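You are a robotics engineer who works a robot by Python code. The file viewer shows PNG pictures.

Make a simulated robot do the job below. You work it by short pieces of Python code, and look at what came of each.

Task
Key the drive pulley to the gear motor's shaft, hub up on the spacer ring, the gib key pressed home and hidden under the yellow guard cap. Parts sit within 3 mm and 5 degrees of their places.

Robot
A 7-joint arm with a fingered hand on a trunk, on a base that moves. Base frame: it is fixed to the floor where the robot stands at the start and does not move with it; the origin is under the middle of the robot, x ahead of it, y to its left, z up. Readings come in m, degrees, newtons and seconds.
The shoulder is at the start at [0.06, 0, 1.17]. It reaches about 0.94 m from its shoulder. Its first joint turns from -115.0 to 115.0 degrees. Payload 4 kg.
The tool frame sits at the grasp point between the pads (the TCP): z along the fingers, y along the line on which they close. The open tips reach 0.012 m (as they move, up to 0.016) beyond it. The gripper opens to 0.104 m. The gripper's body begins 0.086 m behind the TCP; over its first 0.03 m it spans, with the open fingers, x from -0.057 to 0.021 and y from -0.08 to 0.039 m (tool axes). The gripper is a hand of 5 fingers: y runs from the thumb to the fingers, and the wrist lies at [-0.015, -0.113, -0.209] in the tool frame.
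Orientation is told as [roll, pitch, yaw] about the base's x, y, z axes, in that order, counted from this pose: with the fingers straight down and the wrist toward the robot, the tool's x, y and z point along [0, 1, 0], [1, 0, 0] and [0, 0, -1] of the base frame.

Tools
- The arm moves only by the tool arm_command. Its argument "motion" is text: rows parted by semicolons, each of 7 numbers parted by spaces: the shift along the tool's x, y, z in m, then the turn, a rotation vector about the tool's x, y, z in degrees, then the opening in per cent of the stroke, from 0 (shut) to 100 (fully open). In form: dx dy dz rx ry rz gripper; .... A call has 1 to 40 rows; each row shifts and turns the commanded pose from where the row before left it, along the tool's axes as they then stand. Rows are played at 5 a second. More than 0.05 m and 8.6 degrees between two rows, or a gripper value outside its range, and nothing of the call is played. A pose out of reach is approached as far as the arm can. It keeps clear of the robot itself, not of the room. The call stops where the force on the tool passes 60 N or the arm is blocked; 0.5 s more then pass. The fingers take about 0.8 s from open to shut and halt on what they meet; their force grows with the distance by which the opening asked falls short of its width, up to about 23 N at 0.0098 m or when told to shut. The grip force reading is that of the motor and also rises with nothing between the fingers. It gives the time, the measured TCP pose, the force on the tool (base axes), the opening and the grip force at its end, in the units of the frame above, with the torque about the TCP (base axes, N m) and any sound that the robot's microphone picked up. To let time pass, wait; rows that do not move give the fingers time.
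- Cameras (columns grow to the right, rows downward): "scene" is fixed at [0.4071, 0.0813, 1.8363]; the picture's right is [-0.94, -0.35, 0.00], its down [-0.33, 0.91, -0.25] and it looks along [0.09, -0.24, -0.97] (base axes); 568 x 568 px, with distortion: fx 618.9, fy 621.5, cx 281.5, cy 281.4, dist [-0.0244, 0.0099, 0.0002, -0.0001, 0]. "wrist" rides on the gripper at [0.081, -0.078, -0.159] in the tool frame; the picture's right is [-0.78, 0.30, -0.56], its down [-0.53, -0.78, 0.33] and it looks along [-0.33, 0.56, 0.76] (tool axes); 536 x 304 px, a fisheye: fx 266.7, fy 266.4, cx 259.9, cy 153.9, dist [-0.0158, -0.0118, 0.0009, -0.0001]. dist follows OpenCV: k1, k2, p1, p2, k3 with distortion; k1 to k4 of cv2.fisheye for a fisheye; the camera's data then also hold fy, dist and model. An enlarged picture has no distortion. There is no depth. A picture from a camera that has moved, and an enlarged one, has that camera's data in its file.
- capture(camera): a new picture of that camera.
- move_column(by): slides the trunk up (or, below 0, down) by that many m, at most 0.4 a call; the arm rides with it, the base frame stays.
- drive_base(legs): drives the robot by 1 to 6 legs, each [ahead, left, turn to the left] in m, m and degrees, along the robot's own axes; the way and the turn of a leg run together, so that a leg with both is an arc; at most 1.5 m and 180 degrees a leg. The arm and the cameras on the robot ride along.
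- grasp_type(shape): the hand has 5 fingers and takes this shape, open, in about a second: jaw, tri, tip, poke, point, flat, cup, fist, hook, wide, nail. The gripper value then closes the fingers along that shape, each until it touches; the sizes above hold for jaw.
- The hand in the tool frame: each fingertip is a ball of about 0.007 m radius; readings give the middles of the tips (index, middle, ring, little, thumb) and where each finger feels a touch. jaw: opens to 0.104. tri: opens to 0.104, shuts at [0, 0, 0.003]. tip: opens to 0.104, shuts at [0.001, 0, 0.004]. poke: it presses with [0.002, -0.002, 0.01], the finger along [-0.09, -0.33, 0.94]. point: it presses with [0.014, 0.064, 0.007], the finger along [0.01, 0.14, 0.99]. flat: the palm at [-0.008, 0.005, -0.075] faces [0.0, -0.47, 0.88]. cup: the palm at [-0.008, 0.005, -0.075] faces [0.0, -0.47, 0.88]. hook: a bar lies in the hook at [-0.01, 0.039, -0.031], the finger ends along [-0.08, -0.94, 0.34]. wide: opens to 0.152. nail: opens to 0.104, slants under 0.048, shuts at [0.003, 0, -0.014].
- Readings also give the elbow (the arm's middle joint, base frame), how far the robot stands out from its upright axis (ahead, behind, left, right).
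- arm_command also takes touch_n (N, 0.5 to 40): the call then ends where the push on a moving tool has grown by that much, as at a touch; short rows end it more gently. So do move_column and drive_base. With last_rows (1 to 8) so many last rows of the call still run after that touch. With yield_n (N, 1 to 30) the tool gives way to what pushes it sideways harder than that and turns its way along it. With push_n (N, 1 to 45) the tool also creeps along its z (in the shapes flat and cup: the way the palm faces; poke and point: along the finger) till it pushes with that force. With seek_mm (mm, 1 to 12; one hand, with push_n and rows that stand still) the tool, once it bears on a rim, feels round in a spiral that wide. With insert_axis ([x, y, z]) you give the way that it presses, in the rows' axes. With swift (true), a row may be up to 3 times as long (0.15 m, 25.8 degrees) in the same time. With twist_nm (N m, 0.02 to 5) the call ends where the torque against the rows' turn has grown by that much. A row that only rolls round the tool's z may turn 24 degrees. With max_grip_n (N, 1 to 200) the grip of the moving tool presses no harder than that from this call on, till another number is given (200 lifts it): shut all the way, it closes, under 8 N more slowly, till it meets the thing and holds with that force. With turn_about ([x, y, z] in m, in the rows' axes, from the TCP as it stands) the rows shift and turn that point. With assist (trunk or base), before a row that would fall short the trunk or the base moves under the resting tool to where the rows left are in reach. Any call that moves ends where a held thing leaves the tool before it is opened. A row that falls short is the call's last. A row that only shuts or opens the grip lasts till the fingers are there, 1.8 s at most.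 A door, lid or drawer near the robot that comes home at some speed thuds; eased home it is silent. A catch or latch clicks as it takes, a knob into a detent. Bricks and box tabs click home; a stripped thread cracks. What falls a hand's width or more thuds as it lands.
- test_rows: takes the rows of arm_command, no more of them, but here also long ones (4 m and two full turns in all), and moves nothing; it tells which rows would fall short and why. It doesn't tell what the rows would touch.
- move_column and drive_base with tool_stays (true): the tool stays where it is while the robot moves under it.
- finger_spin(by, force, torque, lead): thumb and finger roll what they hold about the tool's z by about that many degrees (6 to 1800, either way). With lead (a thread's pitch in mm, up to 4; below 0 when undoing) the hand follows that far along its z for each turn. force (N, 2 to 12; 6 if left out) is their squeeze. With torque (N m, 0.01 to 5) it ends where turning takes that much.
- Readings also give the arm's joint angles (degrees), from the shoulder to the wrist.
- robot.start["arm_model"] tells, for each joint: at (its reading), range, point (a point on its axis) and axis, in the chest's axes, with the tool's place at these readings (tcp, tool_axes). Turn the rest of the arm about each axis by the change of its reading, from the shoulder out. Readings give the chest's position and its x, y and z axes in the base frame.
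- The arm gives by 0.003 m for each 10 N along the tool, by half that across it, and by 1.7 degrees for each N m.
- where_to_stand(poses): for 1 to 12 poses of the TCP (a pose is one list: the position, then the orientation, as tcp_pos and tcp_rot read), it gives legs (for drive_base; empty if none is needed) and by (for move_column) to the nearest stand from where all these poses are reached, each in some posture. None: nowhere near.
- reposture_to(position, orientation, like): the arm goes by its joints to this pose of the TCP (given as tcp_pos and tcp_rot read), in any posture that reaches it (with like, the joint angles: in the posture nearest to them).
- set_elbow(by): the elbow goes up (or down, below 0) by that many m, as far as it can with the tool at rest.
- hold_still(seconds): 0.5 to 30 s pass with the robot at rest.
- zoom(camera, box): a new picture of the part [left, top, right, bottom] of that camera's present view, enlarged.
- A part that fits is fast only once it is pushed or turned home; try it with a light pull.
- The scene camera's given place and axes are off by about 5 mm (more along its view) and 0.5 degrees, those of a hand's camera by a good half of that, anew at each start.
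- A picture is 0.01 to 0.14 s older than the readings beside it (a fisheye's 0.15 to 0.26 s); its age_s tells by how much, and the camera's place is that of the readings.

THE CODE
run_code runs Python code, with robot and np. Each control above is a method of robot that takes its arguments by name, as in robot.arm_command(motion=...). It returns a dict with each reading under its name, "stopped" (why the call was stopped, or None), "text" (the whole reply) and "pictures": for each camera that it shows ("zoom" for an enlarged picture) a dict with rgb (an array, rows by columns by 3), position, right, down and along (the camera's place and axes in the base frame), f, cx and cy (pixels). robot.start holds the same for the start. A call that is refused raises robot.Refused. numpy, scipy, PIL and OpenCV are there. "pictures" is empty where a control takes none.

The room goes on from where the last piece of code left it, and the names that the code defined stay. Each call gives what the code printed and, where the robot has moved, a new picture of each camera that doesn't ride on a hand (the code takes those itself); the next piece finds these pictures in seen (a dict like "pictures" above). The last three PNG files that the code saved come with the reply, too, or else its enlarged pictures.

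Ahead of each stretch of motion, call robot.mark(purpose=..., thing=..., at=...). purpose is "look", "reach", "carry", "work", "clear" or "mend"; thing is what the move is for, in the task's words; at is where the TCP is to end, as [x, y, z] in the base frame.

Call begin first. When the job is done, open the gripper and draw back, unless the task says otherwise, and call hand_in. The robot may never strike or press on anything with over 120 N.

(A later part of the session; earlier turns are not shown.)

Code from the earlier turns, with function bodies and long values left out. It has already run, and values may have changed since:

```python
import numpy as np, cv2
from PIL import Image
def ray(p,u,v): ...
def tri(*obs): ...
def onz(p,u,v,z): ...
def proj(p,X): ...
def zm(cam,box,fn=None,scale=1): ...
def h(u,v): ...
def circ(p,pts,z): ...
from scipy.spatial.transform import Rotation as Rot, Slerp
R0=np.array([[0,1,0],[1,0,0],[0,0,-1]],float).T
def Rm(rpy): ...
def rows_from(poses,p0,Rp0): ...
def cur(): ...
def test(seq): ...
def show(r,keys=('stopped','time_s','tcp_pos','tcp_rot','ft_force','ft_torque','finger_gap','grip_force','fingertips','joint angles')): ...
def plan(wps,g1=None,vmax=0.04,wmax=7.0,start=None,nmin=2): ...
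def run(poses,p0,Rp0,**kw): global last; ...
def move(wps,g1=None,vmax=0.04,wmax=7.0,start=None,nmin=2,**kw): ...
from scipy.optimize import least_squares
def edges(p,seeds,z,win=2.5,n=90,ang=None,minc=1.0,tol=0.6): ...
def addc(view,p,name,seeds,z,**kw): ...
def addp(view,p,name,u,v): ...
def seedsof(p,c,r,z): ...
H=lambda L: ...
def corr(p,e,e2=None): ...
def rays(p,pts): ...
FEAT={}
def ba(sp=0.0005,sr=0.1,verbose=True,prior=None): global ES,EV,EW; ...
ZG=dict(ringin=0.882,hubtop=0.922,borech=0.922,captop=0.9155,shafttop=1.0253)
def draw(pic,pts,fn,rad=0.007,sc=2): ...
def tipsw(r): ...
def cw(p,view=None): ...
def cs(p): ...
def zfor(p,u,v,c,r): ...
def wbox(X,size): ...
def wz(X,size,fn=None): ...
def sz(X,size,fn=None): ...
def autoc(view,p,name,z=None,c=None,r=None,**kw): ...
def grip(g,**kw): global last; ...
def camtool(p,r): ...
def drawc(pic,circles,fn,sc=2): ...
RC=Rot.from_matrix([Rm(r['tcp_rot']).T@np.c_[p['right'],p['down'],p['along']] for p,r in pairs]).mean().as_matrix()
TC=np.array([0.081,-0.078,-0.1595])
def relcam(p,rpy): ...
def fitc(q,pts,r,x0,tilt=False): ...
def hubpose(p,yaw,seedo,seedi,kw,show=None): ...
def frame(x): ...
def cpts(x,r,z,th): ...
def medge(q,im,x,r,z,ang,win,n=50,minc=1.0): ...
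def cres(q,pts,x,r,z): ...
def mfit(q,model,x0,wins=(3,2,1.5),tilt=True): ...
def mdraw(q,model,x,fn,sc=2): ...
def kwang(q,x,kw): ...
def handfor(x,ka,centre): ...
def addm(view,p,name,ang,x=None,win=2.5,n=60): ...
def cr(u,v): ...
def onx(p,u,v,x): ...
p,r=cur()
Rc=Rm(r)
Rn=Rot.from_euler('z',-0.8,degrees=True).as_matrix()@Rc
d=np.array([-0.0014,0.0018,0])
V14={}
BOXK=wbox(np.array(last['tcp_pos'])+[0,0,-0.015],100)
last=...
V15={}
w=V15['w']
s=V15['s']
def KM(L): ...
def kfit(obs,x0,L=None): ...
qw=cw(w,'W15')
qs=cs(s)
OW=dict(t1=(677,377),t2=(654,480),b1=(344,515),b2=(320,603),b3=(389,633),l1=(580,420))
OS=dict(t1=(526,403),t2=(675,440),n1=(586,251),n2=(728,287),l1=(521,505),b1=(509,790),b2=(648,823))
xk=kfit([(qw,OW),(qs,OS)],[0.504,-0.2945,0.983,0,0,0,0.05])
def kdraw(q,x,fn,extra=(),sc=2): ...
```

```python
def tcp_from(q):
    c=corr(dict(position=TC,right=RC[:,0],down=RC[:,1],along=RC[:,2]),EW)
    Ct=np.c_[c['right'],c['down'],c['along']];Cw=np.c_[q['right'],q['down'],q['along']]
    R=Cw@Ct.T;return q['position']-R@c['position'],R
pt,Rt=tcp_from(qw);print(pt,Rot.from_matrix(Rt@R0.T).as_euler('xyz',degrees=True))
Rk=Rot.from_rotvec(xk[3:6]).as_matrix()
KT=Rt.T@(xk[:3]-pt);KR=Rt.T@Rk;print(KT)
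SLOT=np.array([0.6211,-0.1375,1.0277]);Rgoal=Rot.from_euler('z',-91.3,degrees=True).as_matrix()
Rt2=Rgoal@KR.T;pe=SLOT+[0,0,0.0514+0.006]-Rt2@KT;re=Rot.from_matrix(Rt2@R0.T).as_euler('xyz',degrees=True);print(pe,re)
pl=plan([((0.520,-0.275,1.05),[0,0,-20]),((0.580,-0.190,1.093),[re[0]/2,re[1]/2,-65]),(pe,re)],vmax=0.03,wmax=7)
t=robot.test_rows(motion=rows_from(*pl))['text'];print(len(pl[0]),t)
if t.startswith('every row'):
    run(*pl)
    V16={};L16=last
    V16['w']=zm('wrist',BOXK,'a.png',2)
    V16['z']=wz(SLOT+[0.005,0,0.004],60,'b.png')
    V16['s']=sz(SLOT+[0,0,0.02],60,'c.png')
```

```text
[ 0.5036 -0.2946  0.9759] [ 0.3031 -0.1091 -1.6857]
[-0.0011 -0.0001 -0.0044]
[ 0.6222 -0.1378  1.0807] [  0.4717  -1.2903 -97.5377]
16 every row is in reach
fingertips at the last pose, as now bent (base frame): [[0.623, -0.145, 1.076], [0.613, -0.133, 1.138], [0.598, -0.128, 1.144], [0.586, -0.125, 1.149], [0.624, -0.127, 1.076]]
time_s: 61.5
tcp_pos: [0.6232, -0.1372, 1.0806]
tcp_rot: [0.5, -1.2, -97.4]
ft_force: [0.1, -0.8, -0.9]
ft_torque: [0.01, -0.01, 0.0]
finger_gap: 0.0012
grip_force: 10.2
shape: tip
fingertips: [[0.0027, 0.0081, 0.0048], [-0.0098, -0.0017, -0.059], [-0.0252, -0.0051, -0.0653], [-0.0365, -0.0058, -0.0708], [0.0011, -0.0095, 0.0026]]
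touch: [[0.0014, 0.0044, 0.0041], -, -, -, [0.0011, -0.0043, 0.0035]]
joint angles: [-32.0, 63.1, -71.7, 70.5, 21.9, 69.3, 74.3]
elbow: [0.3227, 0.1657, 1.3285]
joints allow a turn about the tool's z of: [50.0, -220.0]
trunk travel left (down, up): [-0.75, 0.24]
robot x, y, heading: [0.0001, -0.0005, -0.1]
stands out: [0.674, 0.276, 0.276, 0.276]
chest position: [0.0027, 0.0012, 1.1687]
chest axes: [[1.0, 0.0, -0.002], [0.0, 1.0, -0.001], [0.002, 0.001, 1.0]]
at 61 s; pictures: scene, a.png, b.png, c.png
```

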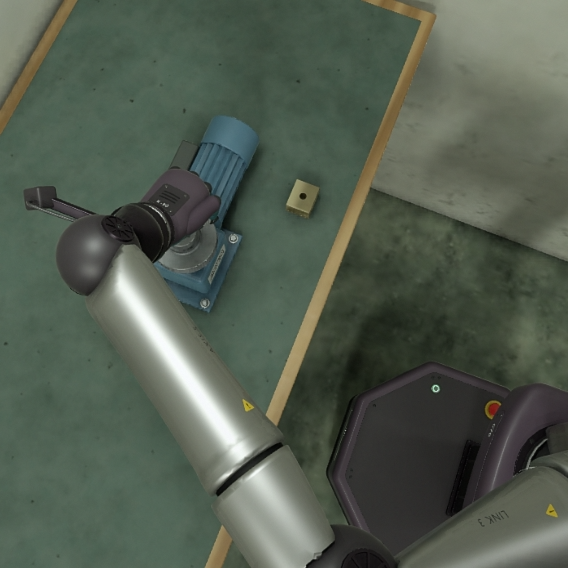

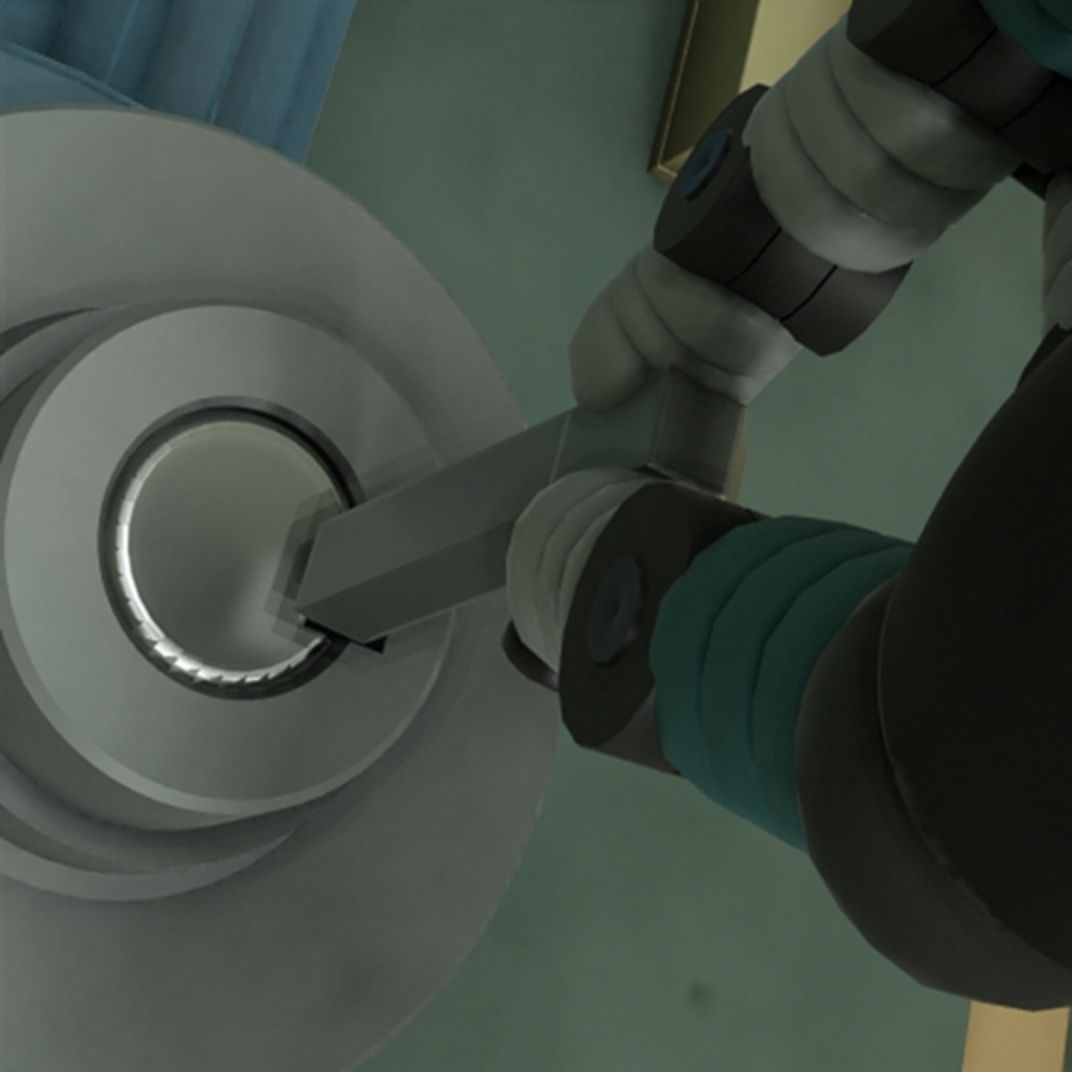

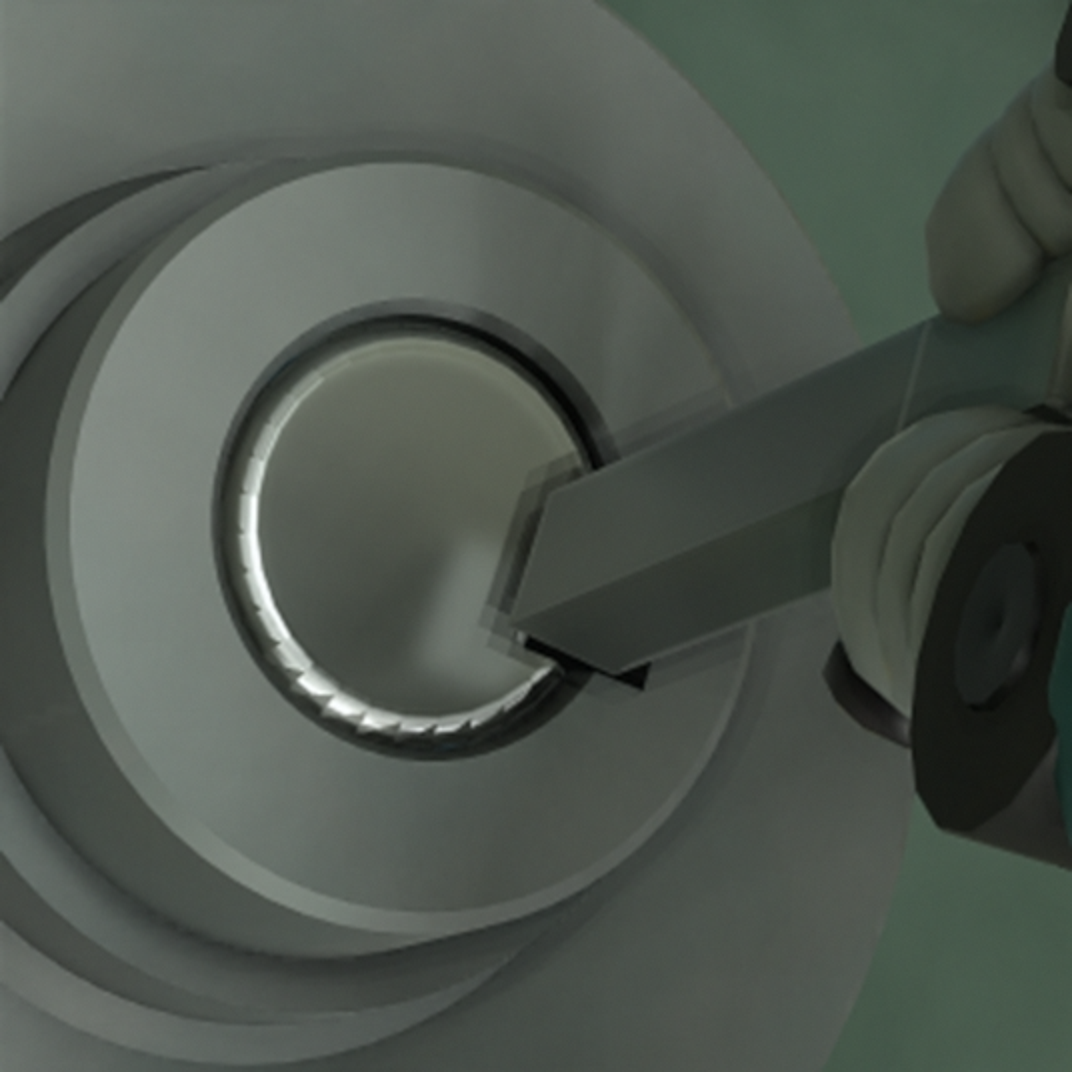

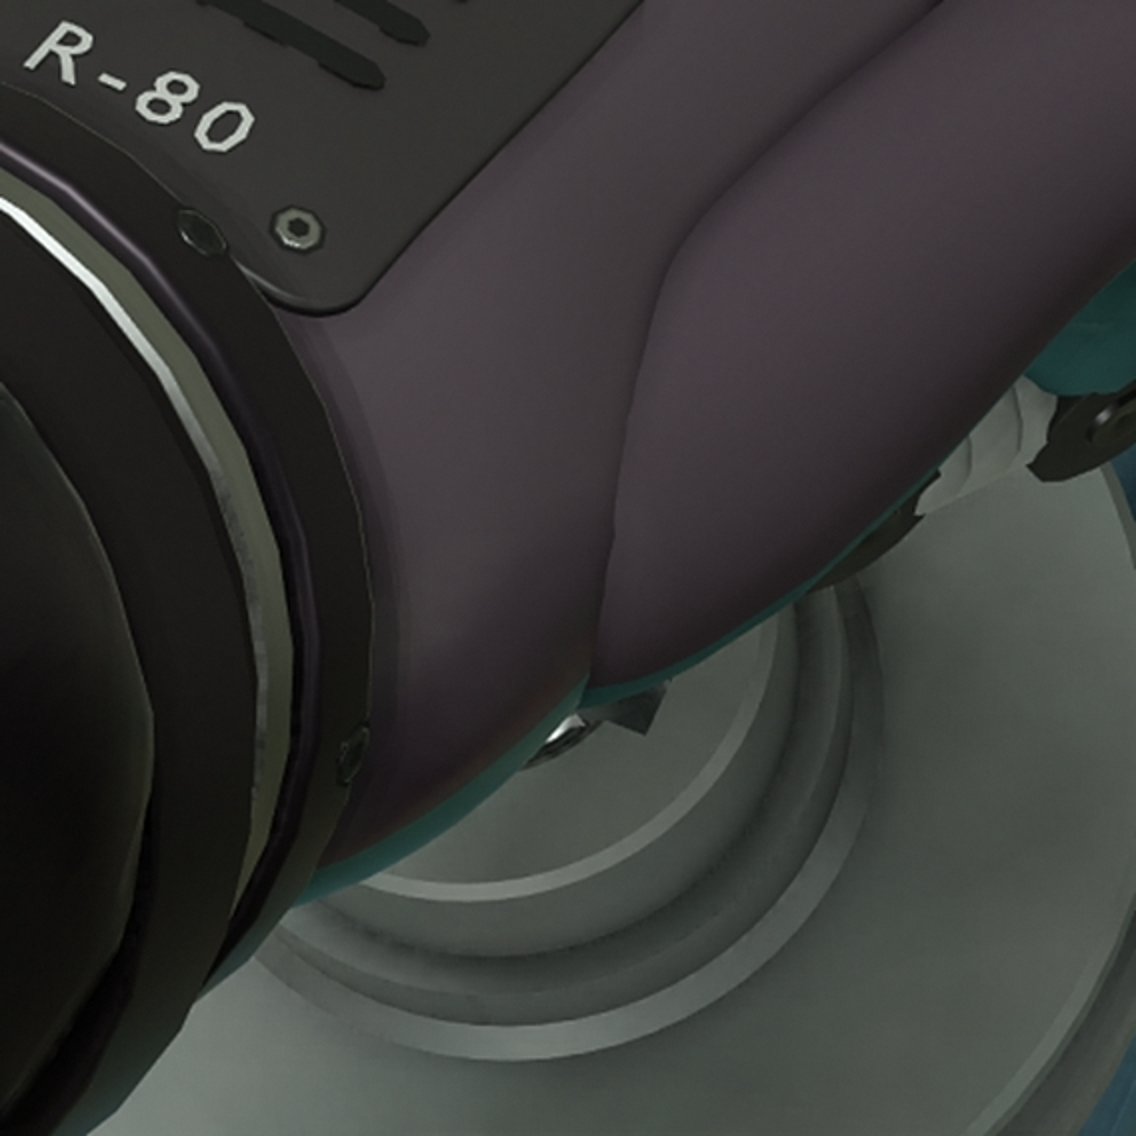

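```python
V16['w2']=zm('wrist',BOXK)
print(np.abs(V16['w2']['rgb'].astype(float)-V16['w']['rgb']).mean())
def enh(p,box,fn,k=6,gam=0.7):
    l,t,r,b=box;im=p['rgb'][t:b,l:r].astype(float)
    lo,hi=np.percentile(im,1),np.percentile(im,97)
    im=(np.clip((im-lo)/(hi-lo),0,1)**gam*255).astype(np.uint8)
    Image.fromarray(cv2.resize(im,None,fx=k,fy=k,interpolation=cv2.INTER_CUBIC)).save(fn)
V16['t']=wz(np.array(L16['tcp_pos'])+[0,0,-0.003],50)
enh(V16['z'],(220,210,380,370),'a.png')
enh(V16['t'],(130,110,420,400),'b.png',k=4)
enh(V15['w'],(250,150,420,320),'c.png',k=6)
q=cw(V16['z'])
sd=H([(69,520),(390,162),(751,630),(420,912),(150,790),(640,270)])
pts=edges(q,sd,1.0275,win=2,ang=(-110,160))[0]
x0,e=fitc(q,pts,0.02097,[0.6325,-0.137,1.028]);print(x0,e)
MK2=[(0.02097,0,(-120,160)),(0.0129,0,(-140,140)),(0.022,-0.014,(-20,110)),(0.025,-0.021,(-20,110))]
xh,e=mfit(q,MK2,np.r_[x0,0,0],wins=(2,1.5));print(xh[:3],np.degrees(xh[3:]),e)
xh,e=mfit(q,MK2[:2],np.r_[x0,0,0],wins=(2,1.5),tilt=False);print(xh[:3],e)
```

```text
3.5601064175391697
[ 0.6325 -0.1357  1.0273] 0.025918649674387024
[ 0.6326 -0.1356  1.0276] [0.1945 0.0653] [(50, -0.02), (50, 0.05), (22, -0.03), (15, 0.05)]
[ 0.6326 -0.1357  1.0275] [(50, -0.02), (50, 0.05)]
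at 61 s; pictures: a.png, b.png, c.png
```

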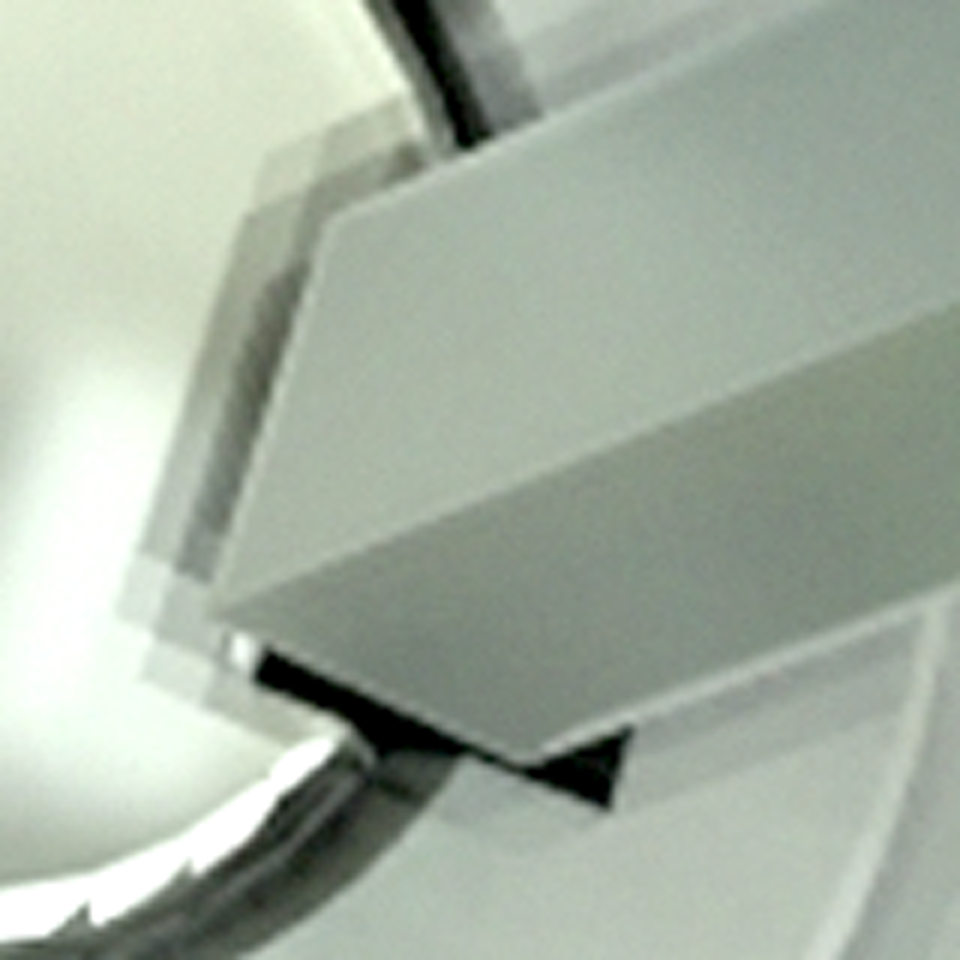

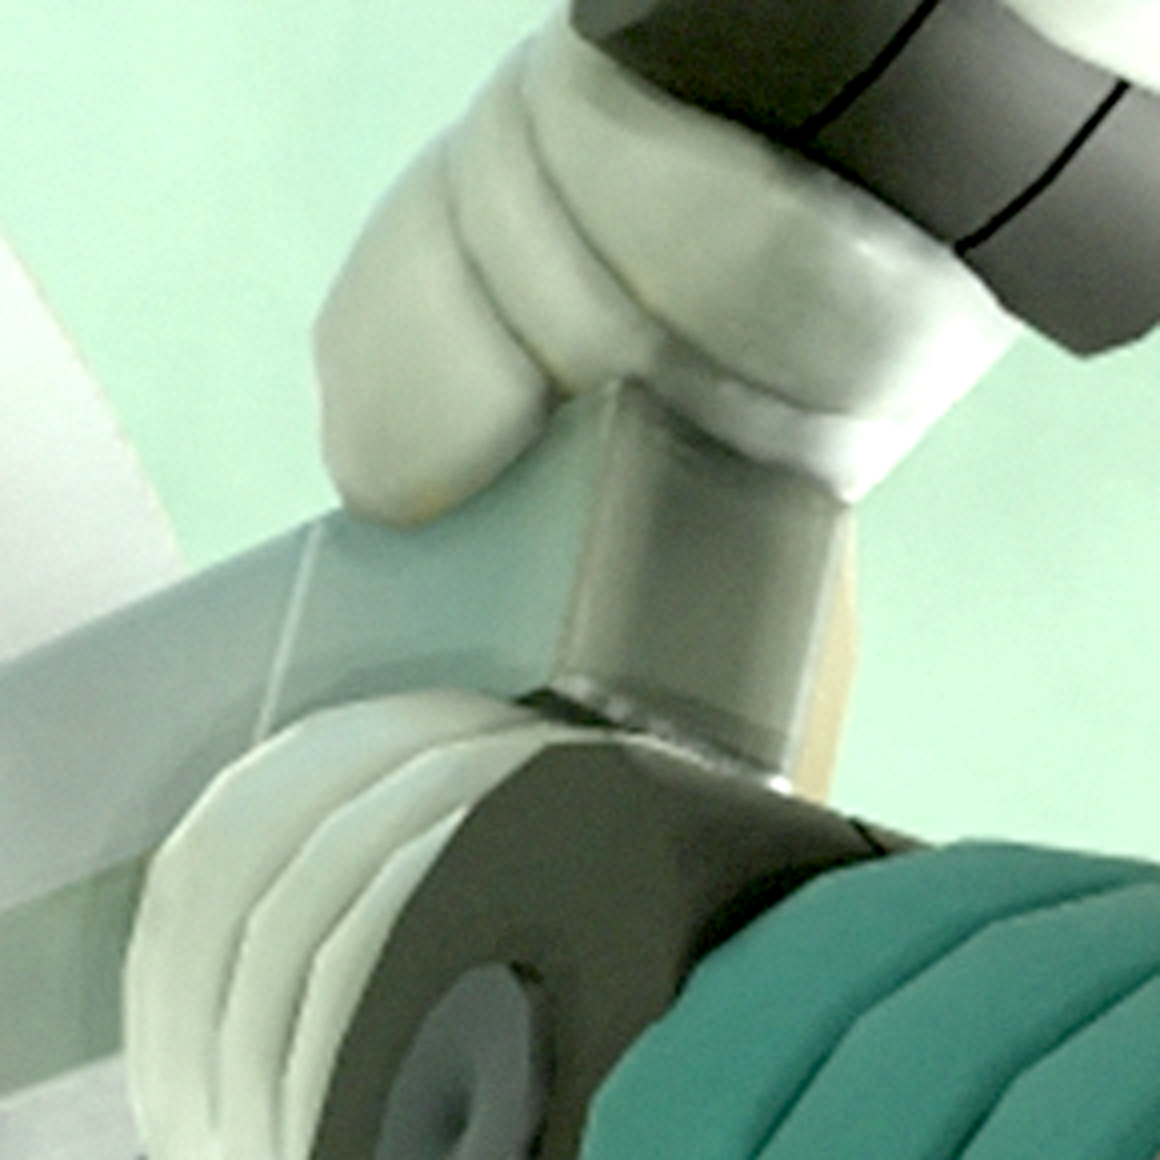

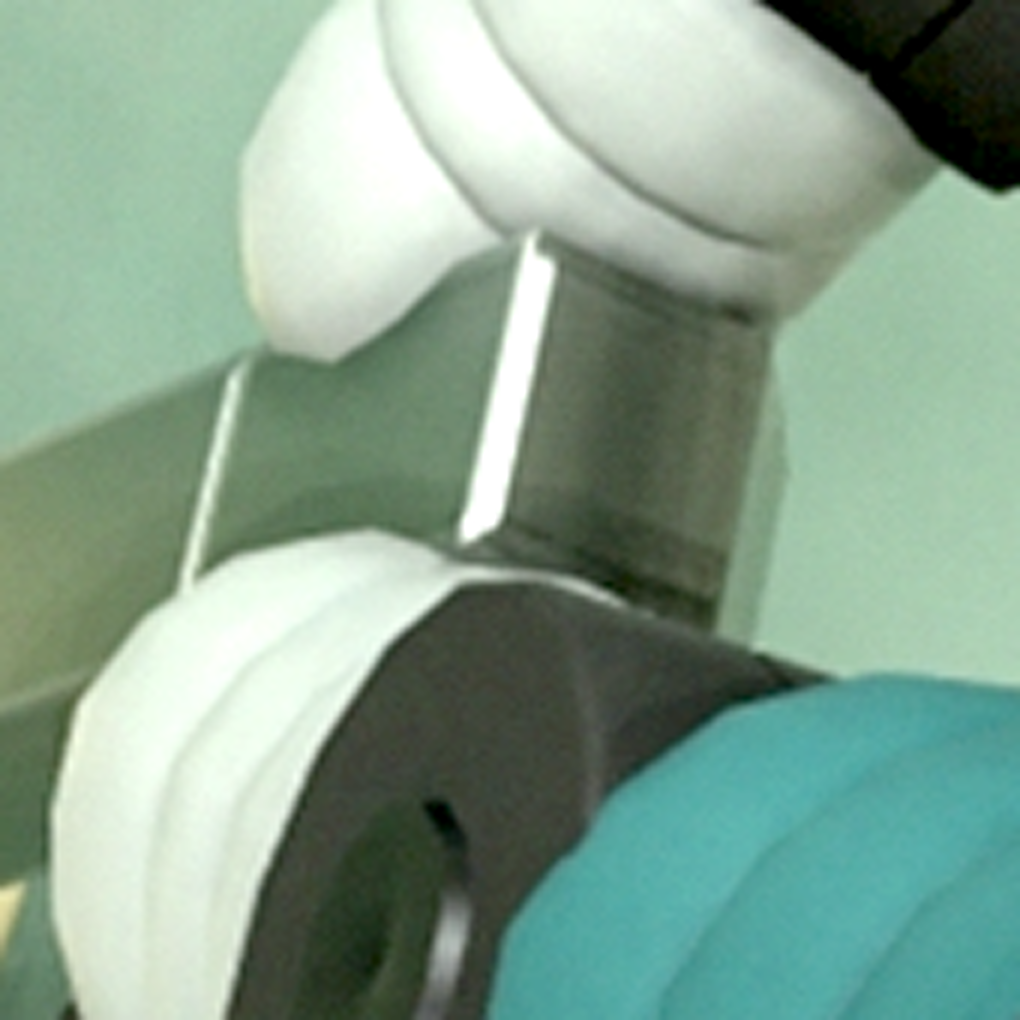

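```python
def e2(box,k,u,v): return 2*(box[0]+(u+0.5)/k-0.5)+0.5,2*(box[1]+(v+0.5)/k-0.5)+0.5
GP=np.array([0,0,-0.0085])
GZ=(KT+KR@GP)[2]
def kfit2(obs,x0,pt,Rt,gz=GZ,sg=0.0003,L=0.0514):
    M=KM(L)
    def res(x):
        R=Rot.from_rotvec(x[3:6]).as_matrix()@Rgoal
        return np.concatenate([(proj(q,x[:3]+R@np.array(M[n]))-h(*u))*1999/q['f'] for q,d in obs for n,u in d.items()]+[[((Rt.T@(x[:3]+R@GP-pt))[2]-gz)/sg]])
    s_=least_squares(res,x0,x_scale=1e-3);x=s_.x;R=Rot.from_rotvec(x[3:6]).as_matrix()@Rgoal
    print('top',x[:3],'rot',np.degrees(x[3:6]),'bottom',x[:3]+R@[0,0,-L],'grip(tool)',Rt.T@(x[:3]+R@GP-pt),'rms',np.sqrt((s_.fun**2).mean()).round(2));return x,x[:3]+R@[0,0,-L]
# check on the earlier stereo view
Rg_=Rgoal;Rgoal=np.eye(3);kfit2([(qw,OW)],xk[:6],pt,Rt);Rgoal=Rg_
print('stereo bottom',xk[:3]+Rk@[0,0,-0.0514],KT+KR@GP)
qz=cw(V16['z']);qt=cw(V16['t']);pt6,Rt6=tcp_from(qz)
A=(220,210);Bx=(130,110)
O1=dict(b1=e2(A,6,328,222),b2=e2(A,6,208,610),b3=e2(A,6,525,766))
O2=dict(t1=e2(Bx,4,620,376),t2=e2(Bx,4,549,688),l1=e2(Bx,4,319,520))
for sg in (0.0003,0.003):
    x6,bot=kfit2([(qz,O1),(qt,O2)],[0.621,-0.137,1.085,0,0,0],pt6,Rt6,sg=sg)
x6,bot=kfit2([(qz,O1),(qt,O2)],[0.621,-0.137,1.085,0,0,0],pt6,Rt6)
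hc=onz(qz,*h(*e2(A,6,612,812)),xh[2]);sc_=onz(qz,*h(*e2(A,6,252,684)),xh[2]);print('hub corner',hc-xh[:3],'shaft corner',sc_-xh[:3])
slot=xh[:3]+[-0.01155,0.0004,0];print('slot',slot,'bottom-slot',bot-slot)
```

```text
top [ 0.5034 -0.2956  0.9804] rot [0.1676 1.1326 4.102 ] bottom [ 0.5024 -0.2955  0.929 ] grip(tool) [-0.0011 -0.0004  0.0041] rms 0.57
stereo bottom [ 0.5024 -0.2958  0.929 ] [-0.0012 -0.0003  0.0041]
top [ 0.6236 -0.1361  1.0845] rot [ 2.5686 -1.4808 -2.354 ] bottom [ 0.625  -0.1338  1.0331] grip(tool) [ 0.0001 -0.0002  0.004 ] rms 0.83
top [ 0.6249 -0.135   1.0868] rot [ 2.2024 -1.1214 -2.3736] bottom [ 0.6259 -0.1331  1.0355] grip(tool) [ 0.0012 -0.0014  0.0016] rms 0.67
top [ 0.6236 -0.1361  1.0845] rot [ 2.5686 -1.4808 -2.354 ] bottom [ 0.625  -0.1338  1.0331] grip(tool) [ 0.0001 -0.0002  0.004 ] rms 0.83
hub corner [-0.0154  0.0045  0.    ] shaft corner [-0.0076  0.0047  0.    ]
slot [ 0.621  -0.1353  1.0275] bottom-slot [0.0039 0.0014 0.0056]
at 61 s; pictures: none, as the robot has not moved
```

```python
def keycorr(x,bot,target,pt,n=3,gain=1.0,**kw):
    p,r=cur();Rc=Rm(r);poses=[]
    for i in range(1,n+1):
        f=i/n;dR=Rot.from_rotvec(-x[3:6]*f*gain).as_matrix()
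        b=bot+(target-bot)*np.array([min(1,f*1.3),min(1,f*1.3),f])
        poses.append((p+(b+dR@(pt-bot)-pt),dR@Rc,0))
    return run(poses,p,Rc,**kw)
keycorr(x6,bot,slot+[0,0,0.0022],pt6)
V17={};L17=last
V17['z']=wz(SLOT+[0.005,0.002,0.002],60,'c.png')
V17['t']=wz(np.array(L17['tcp_pos'])+[0,0,-0.003],50)
enh(V17['z'],A+(380,370),'a.png')
enh(V17['t'],Bx+(420,400),'b.png',k=4)
```

```text
time_s: 62.5
tcp_pos: [0.621, -0.1377, 1.076]
tcp_rot: [-0.3, -3.8, -95.3]
ft_force: [0.7, 0.4, -1.0]
ft_torque: [-0.05, -0.02, 0.0]
finger_gap: 0.0013
grip_force: 9.9
shape: tip
fingertips: [[0.0027, 0.0081, 0.0048], [-0.0098, -0.0017, -0.059], [-0.0252, -0.0051, -0.0653], [-0.0365, -0.0058, -0.0708], [0.0011, -0.0095, 0.0026]]
touch: [[0.0022, 0.0046, 0.0037], -, -, -, [0.0023, -0.0043, 0.0034]]
joint angles: [-33.6, 64.0, -72.2, 71.9, 20.4, 67.5, 73.6]
elbow: [0.3216, 0.174, 1.3238]
joints allow a turn about the tool's z of: [60.0, -220.0]
trunk travel left (down, up): [-0.75, 0.24]
robot x, y, heading: [0.0001, -0.0005, -0.1]
stands out: [0.67, 0.276, 0.276, 0.276]
chest position: [0.0027, 0.0014, 1.1687]
chest axes: [[1.0, 0.0, -0.002], [0.0, 1.0, -0.0011], [0.002, 0.0011, 1.0]]
at 62 s; pictures: scene, c.png, a.png, b.png
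```

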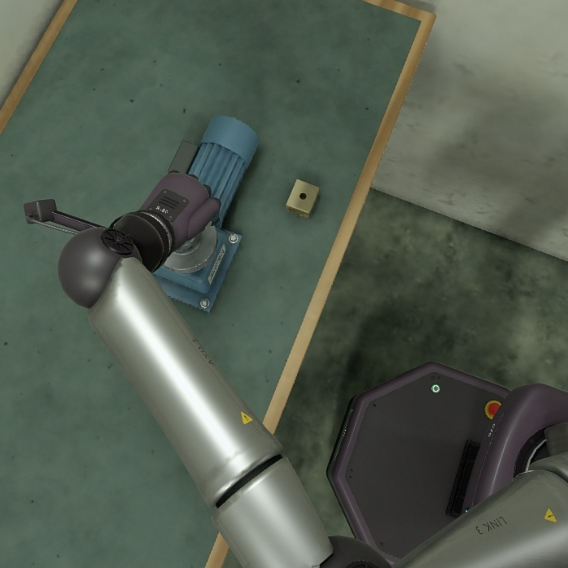

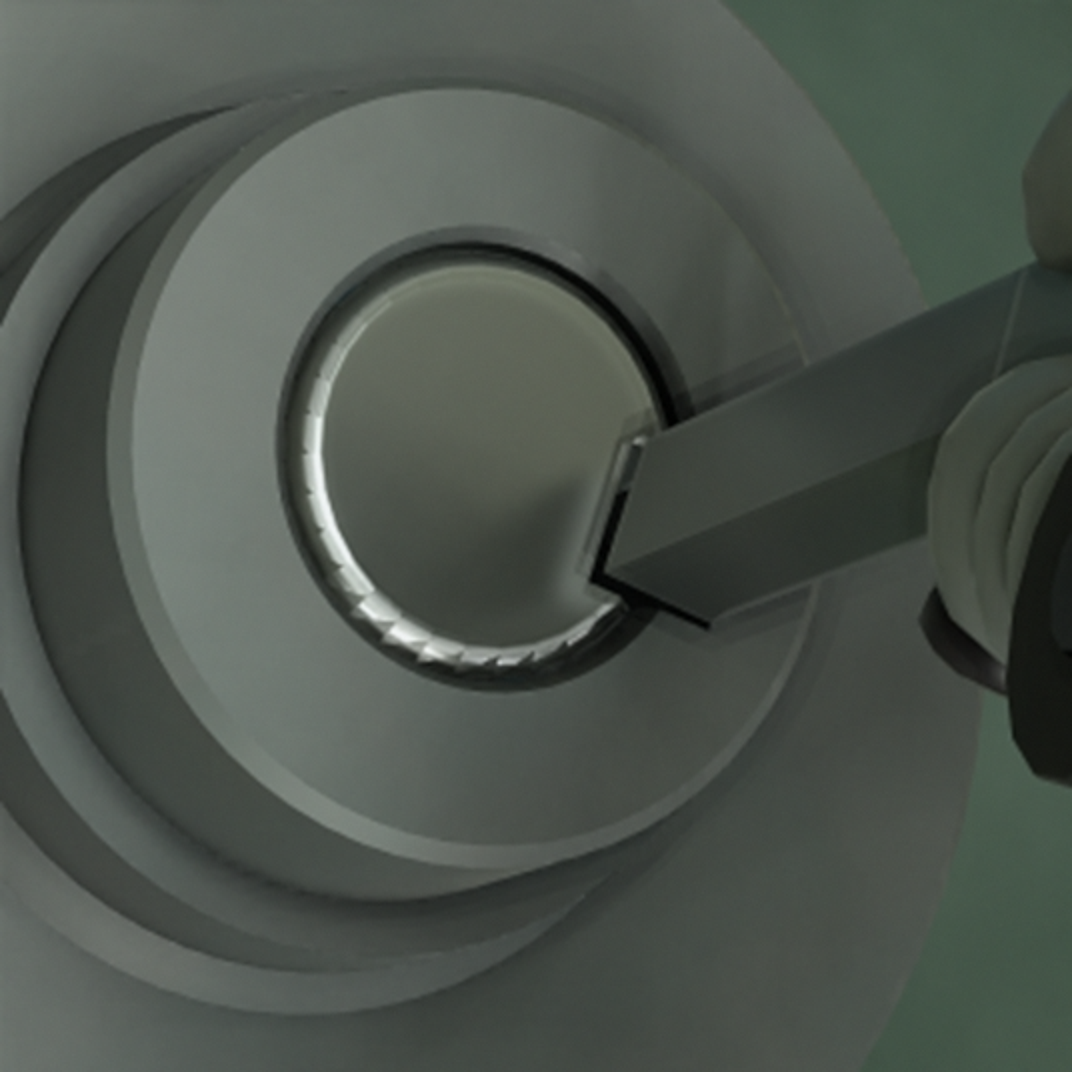

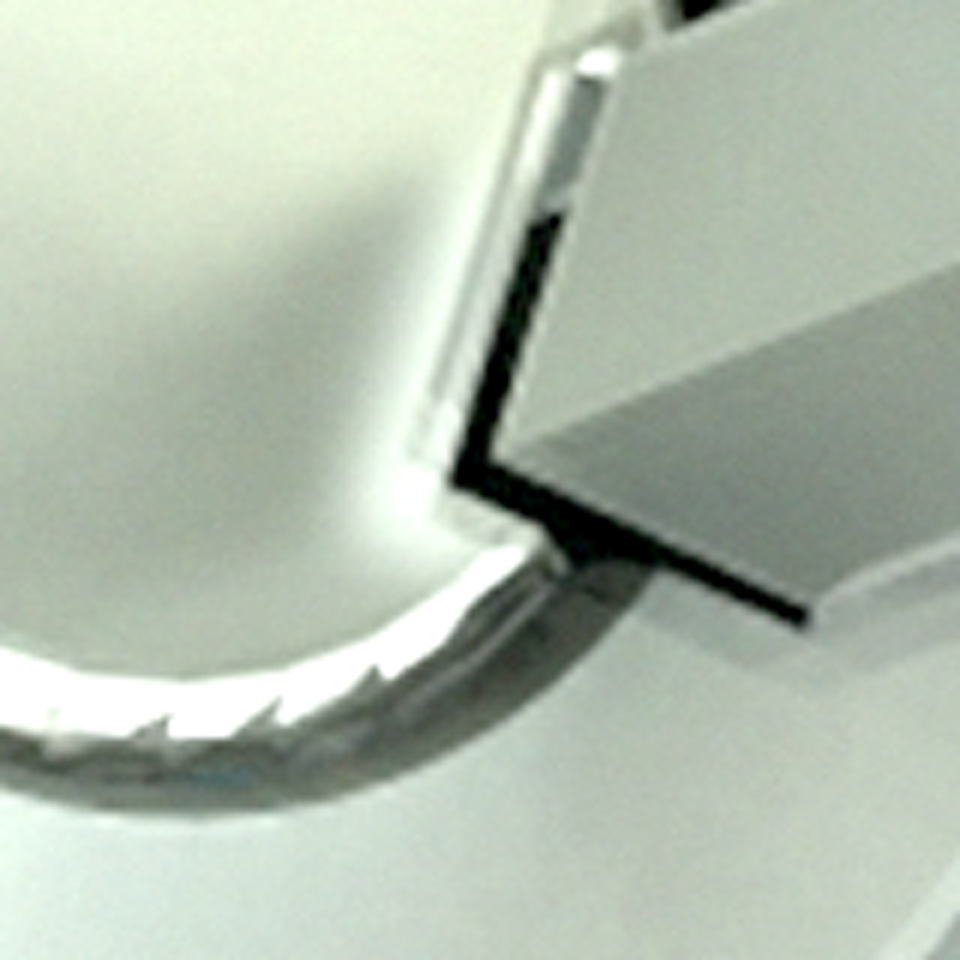

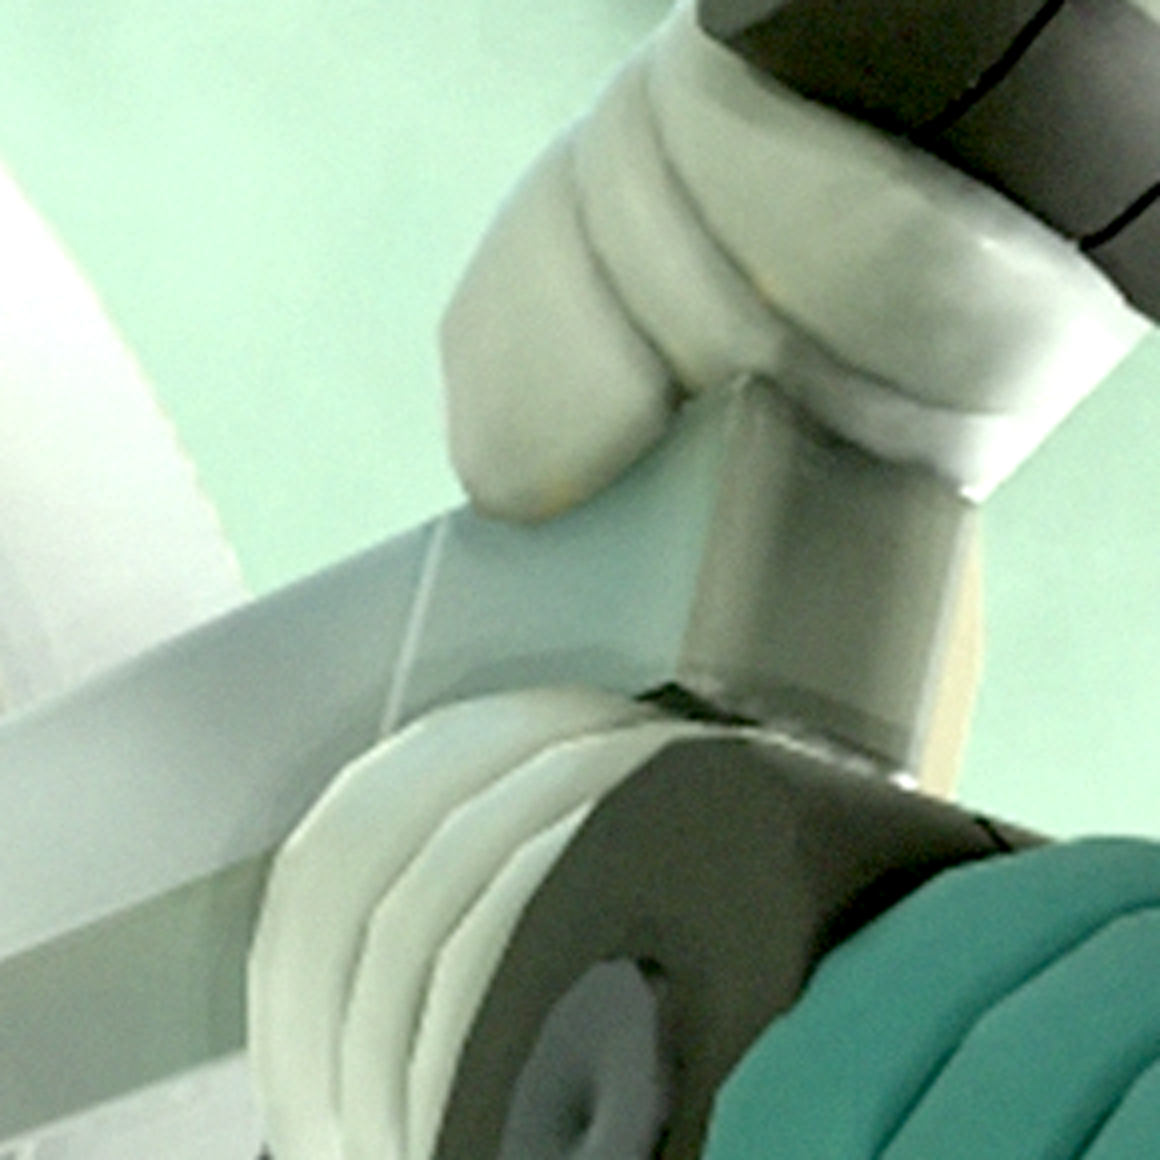

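```python
q=cw(V17['z']);qt=cw(V17['t']);pt7,Rt7=tcp_from(q)
sd=H([(132,450),(455,89),(814,560),(490,846),(215,720),(705,195)])
pts=edges(q,sd,1.0275,win=2,ang=(-110,160))[0]
x0,e=fitc(q,pts,0.02097,[0.6325,-0.137,1.028])
xh,e=mfit(q,MK2[:2],np.r_[x0,0,0],wins=(2,1.5),tilt=False);print(xh[:3],e)
O1=dict(b1=e2(A,6,613,68),b2=e2(A,6,489,455),b3=e2(A,6,808,610))
O2=dict(t1=e2(Bx,4,747,372),t2=e2(Bx,4,674,683),l1=e2(Bx,4,443,518))
x7,bot=kfit2([(q,O1),(qt,O2)],[0.621,-0.137,1.082,0,0,0],pt7,Rt7)
hc=onz(q,*h(*e2(A,6,806,632)),xh[2]);s1=onz(q,*h(*e2(A,6,450,483)),xh[2]);s2=onz(q,*h(*e2(A,6,578,72)),xh[2]);print(hc-xh[:3],s1-xh[:3],s2-xh[:3])
slot=xh[:3]+[-0.01155,0.0004,0];print('slot',slot,'bottom-slot',bot-slot)
```

```text
[ 0.6311 -0.1376  1.0284] [(48, -0.04), (50, 0.05)]
top [ 0.6199 -0.1368  1.0822] rot [ 0.1138 -0.4286 -0.4786] bottom [ 0.6203 -0.1367  1.0308] grip(tool) [ 0.0001 -0.0002  0.004 ] rms 0.75
[-0.0154  0.0044  0.    ] [-0.0076  0.0045  0.    ] [-0.0078 -0.0038  0.    ]
slot [ 0.6196 -0.1372  1.0284] bottom-slot [0.0008 0.0005 0.0024]
at 62 s; pictures: none, as the robot has not moved
```

```python
p,r=cur();Rc=Rm(r)
d=np.array([-0.0007,-0.0004,0]);dR=Rot.from_rotvec([0,0.2,0.4],degrees=True).as_matrix()
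d=d+np.array([0.00016,0,0])
zs=[-0.0005,-0.0015,-0.003,-0.0045,-0.0065,-0.009,-0.012,-0.016,-0.020,-0.024,-0.028,-0.031,-0.034,-0.036]
robot.mark(purpose='work',thing='gib key',at=[0.6205,-0.138,1.04])
run([(p+d+[0,0,z],dR@Rc,0) for z in zs],p,Rc,touch_n=3)
V18={};L18=last
V18['z']=wz(SLOT+[0.005,0.002,0.006],70,'c.png')
```

```text
time_s: 64.9
tcp_pos: [0.6198, -0.1372, 1.0622]
tcp_rot: [-0.6, -3.9, -94.9]
ft_force: [-0.7, 0.5, -2.8]
ft_torque: [0.03, -0.01, 0.0]
finger_gap: 0.0013
grip_force: 10.1
shape: tip
fingertips: [[0.0027, 0.0081, 0.0048], [-0.0098, -0.0017, -0.059], [-0.0252, -0.0051, -0.0653], [-0.0365, -0.0058, -0.0708], [0.0011, -0.0095, 0.0026]]
touch: [[0.0017, 0.0041, 0.0038], -, -, -, [0.0025, -0.0042, 0.0041]]
joint angles: [-33.8, 64.9, -71.4, 73.0, 20.7, 65.7, 73.8]
elbow: [0.3215, 0.1763, 1.315]
joints allow a turn about the tool's z of: [60.0, -220.0]
trunk travel left (down, up): [-0.75, 0.24]
robot x, y, heading: [0.0001, -0.0005, -0.1]
stands out: [0.669, 0.276, 0.276, 0.276]
chest position: [0.003, 0.0013, 1.1686]
chest axes: [[1.0, 0.0, -0.0022], [0.0, 1.0, -0.001], [0.0022, 0.001, 1.0]]
stopped in row 10: the force on the tool changed by as much as was asked; the commanded pose now lies on the row's line, as far along as the tool got
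at 65 s; pictures: scene, c.png
```

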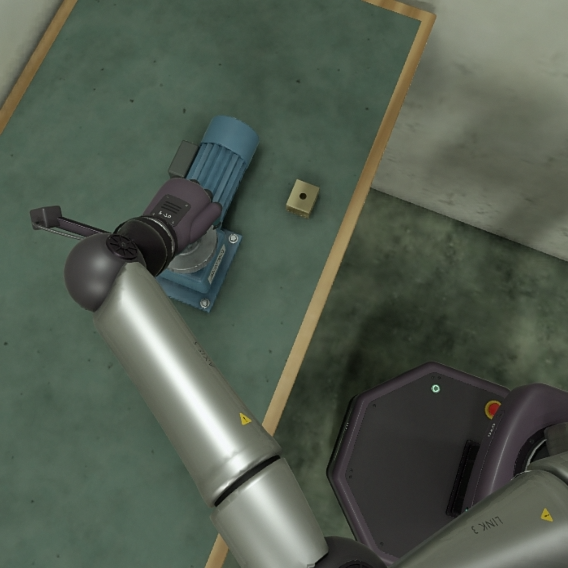

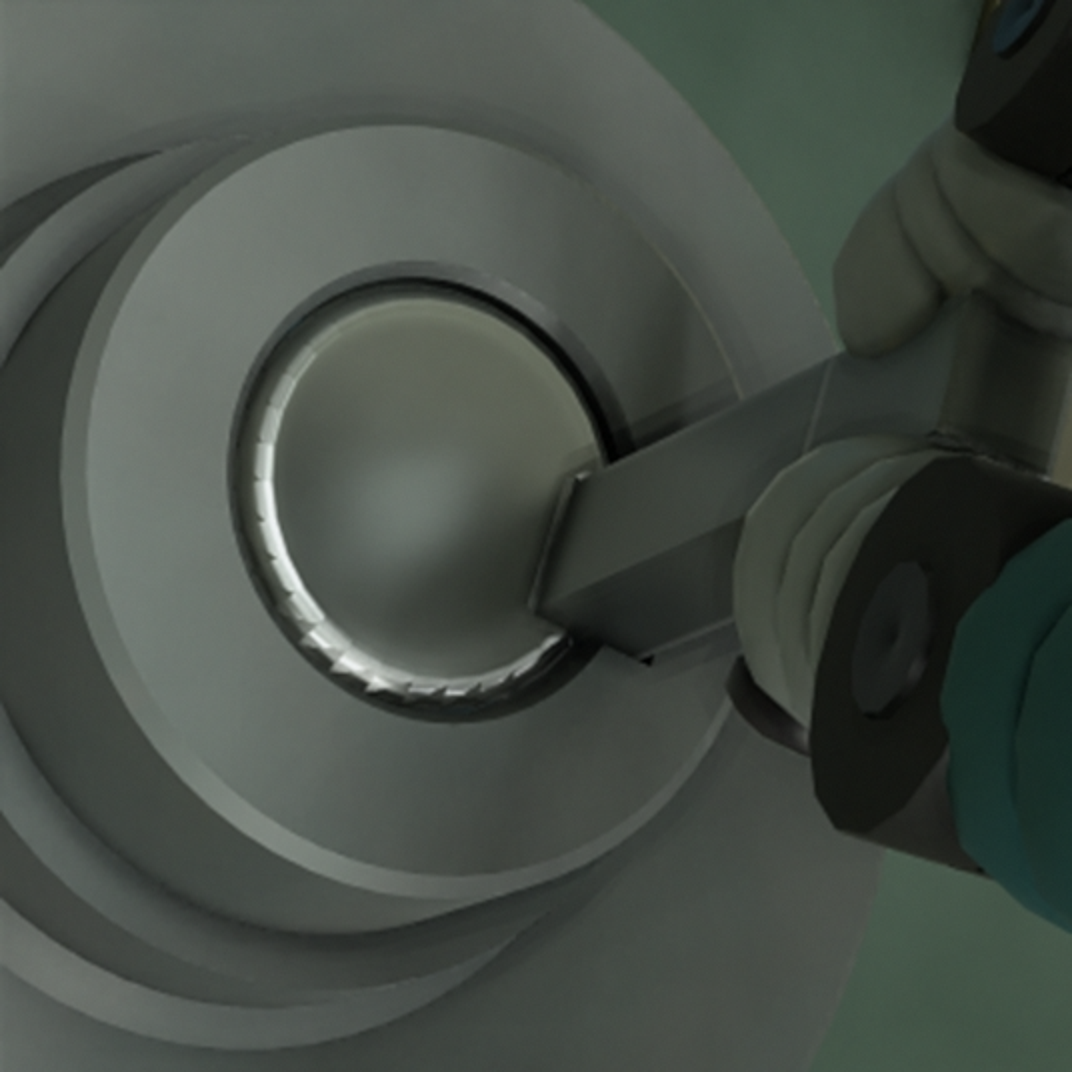

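```python
p,r=cur();Rc=Rm(r)
zs=[-0.002,-0.005,-0.008,-0.011,-0.014,-0.017,-0.020,-0.022,-0.024]
run([(p+[0,0,z],Rc,0) for z in zs],p,Rc,touch_n=15)
V19={};L19=last
V19['z']=wz(SLOT+[0.005,0.002,0.010],70,'c.png')
```

```text
time_s: 67.1
tcp_pos: [0.6208, -0.1376, 1.054]
tcp_rot: [-0.4, -4.0, -94.5]
ft_force: [-1.2, 0.3, 2.1]
ft_torque: [0.01, 0.01, 0.02]
finger_gap: 0.0012
grip_force: 9.9
shape: tip
fingertips: [[0.0018, 0.0083, 0.0044], [-0.0098, -0.0017, -0.059], [-0.0252, -0.0051, -0.0653], [-0.0365, -0.0058, -0.0708], [0.0011, -0.0095, 0.0026]]
touch: [[0.0024, 0.0033, 0.0043], -, -, -, [0.0014, -0.0047, 0.0032]]
joint angles: [-33.6, 65.6, -70.8, 73.1, 20.7, 64.7, 74.4]
elbow: [0.324, 0.1776, 1.3126]
joints allow a turn about the tool's z of: [60.0, -220.0]
trunk travel left (down, up): [-0.75, 0.24]
robot x, y, heading: [0.0001, -0.0005, -0.1]
stands out: [0.67, 0.276, 0.276, 0.276]
chest position: [0.0022, 0.0015, 1.1686]
chest axes: [[1.0, 0.0, -0.0016], [0.0, 1.0, -0.0012], [0.0016, 0.0012, 1.0]]
stopped in row 8: the force on the tool changed by as much as was asked; the commanded pose now lies on the row's line, as far along as the tool got
at 67 s; pictures: scene, c.png
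```

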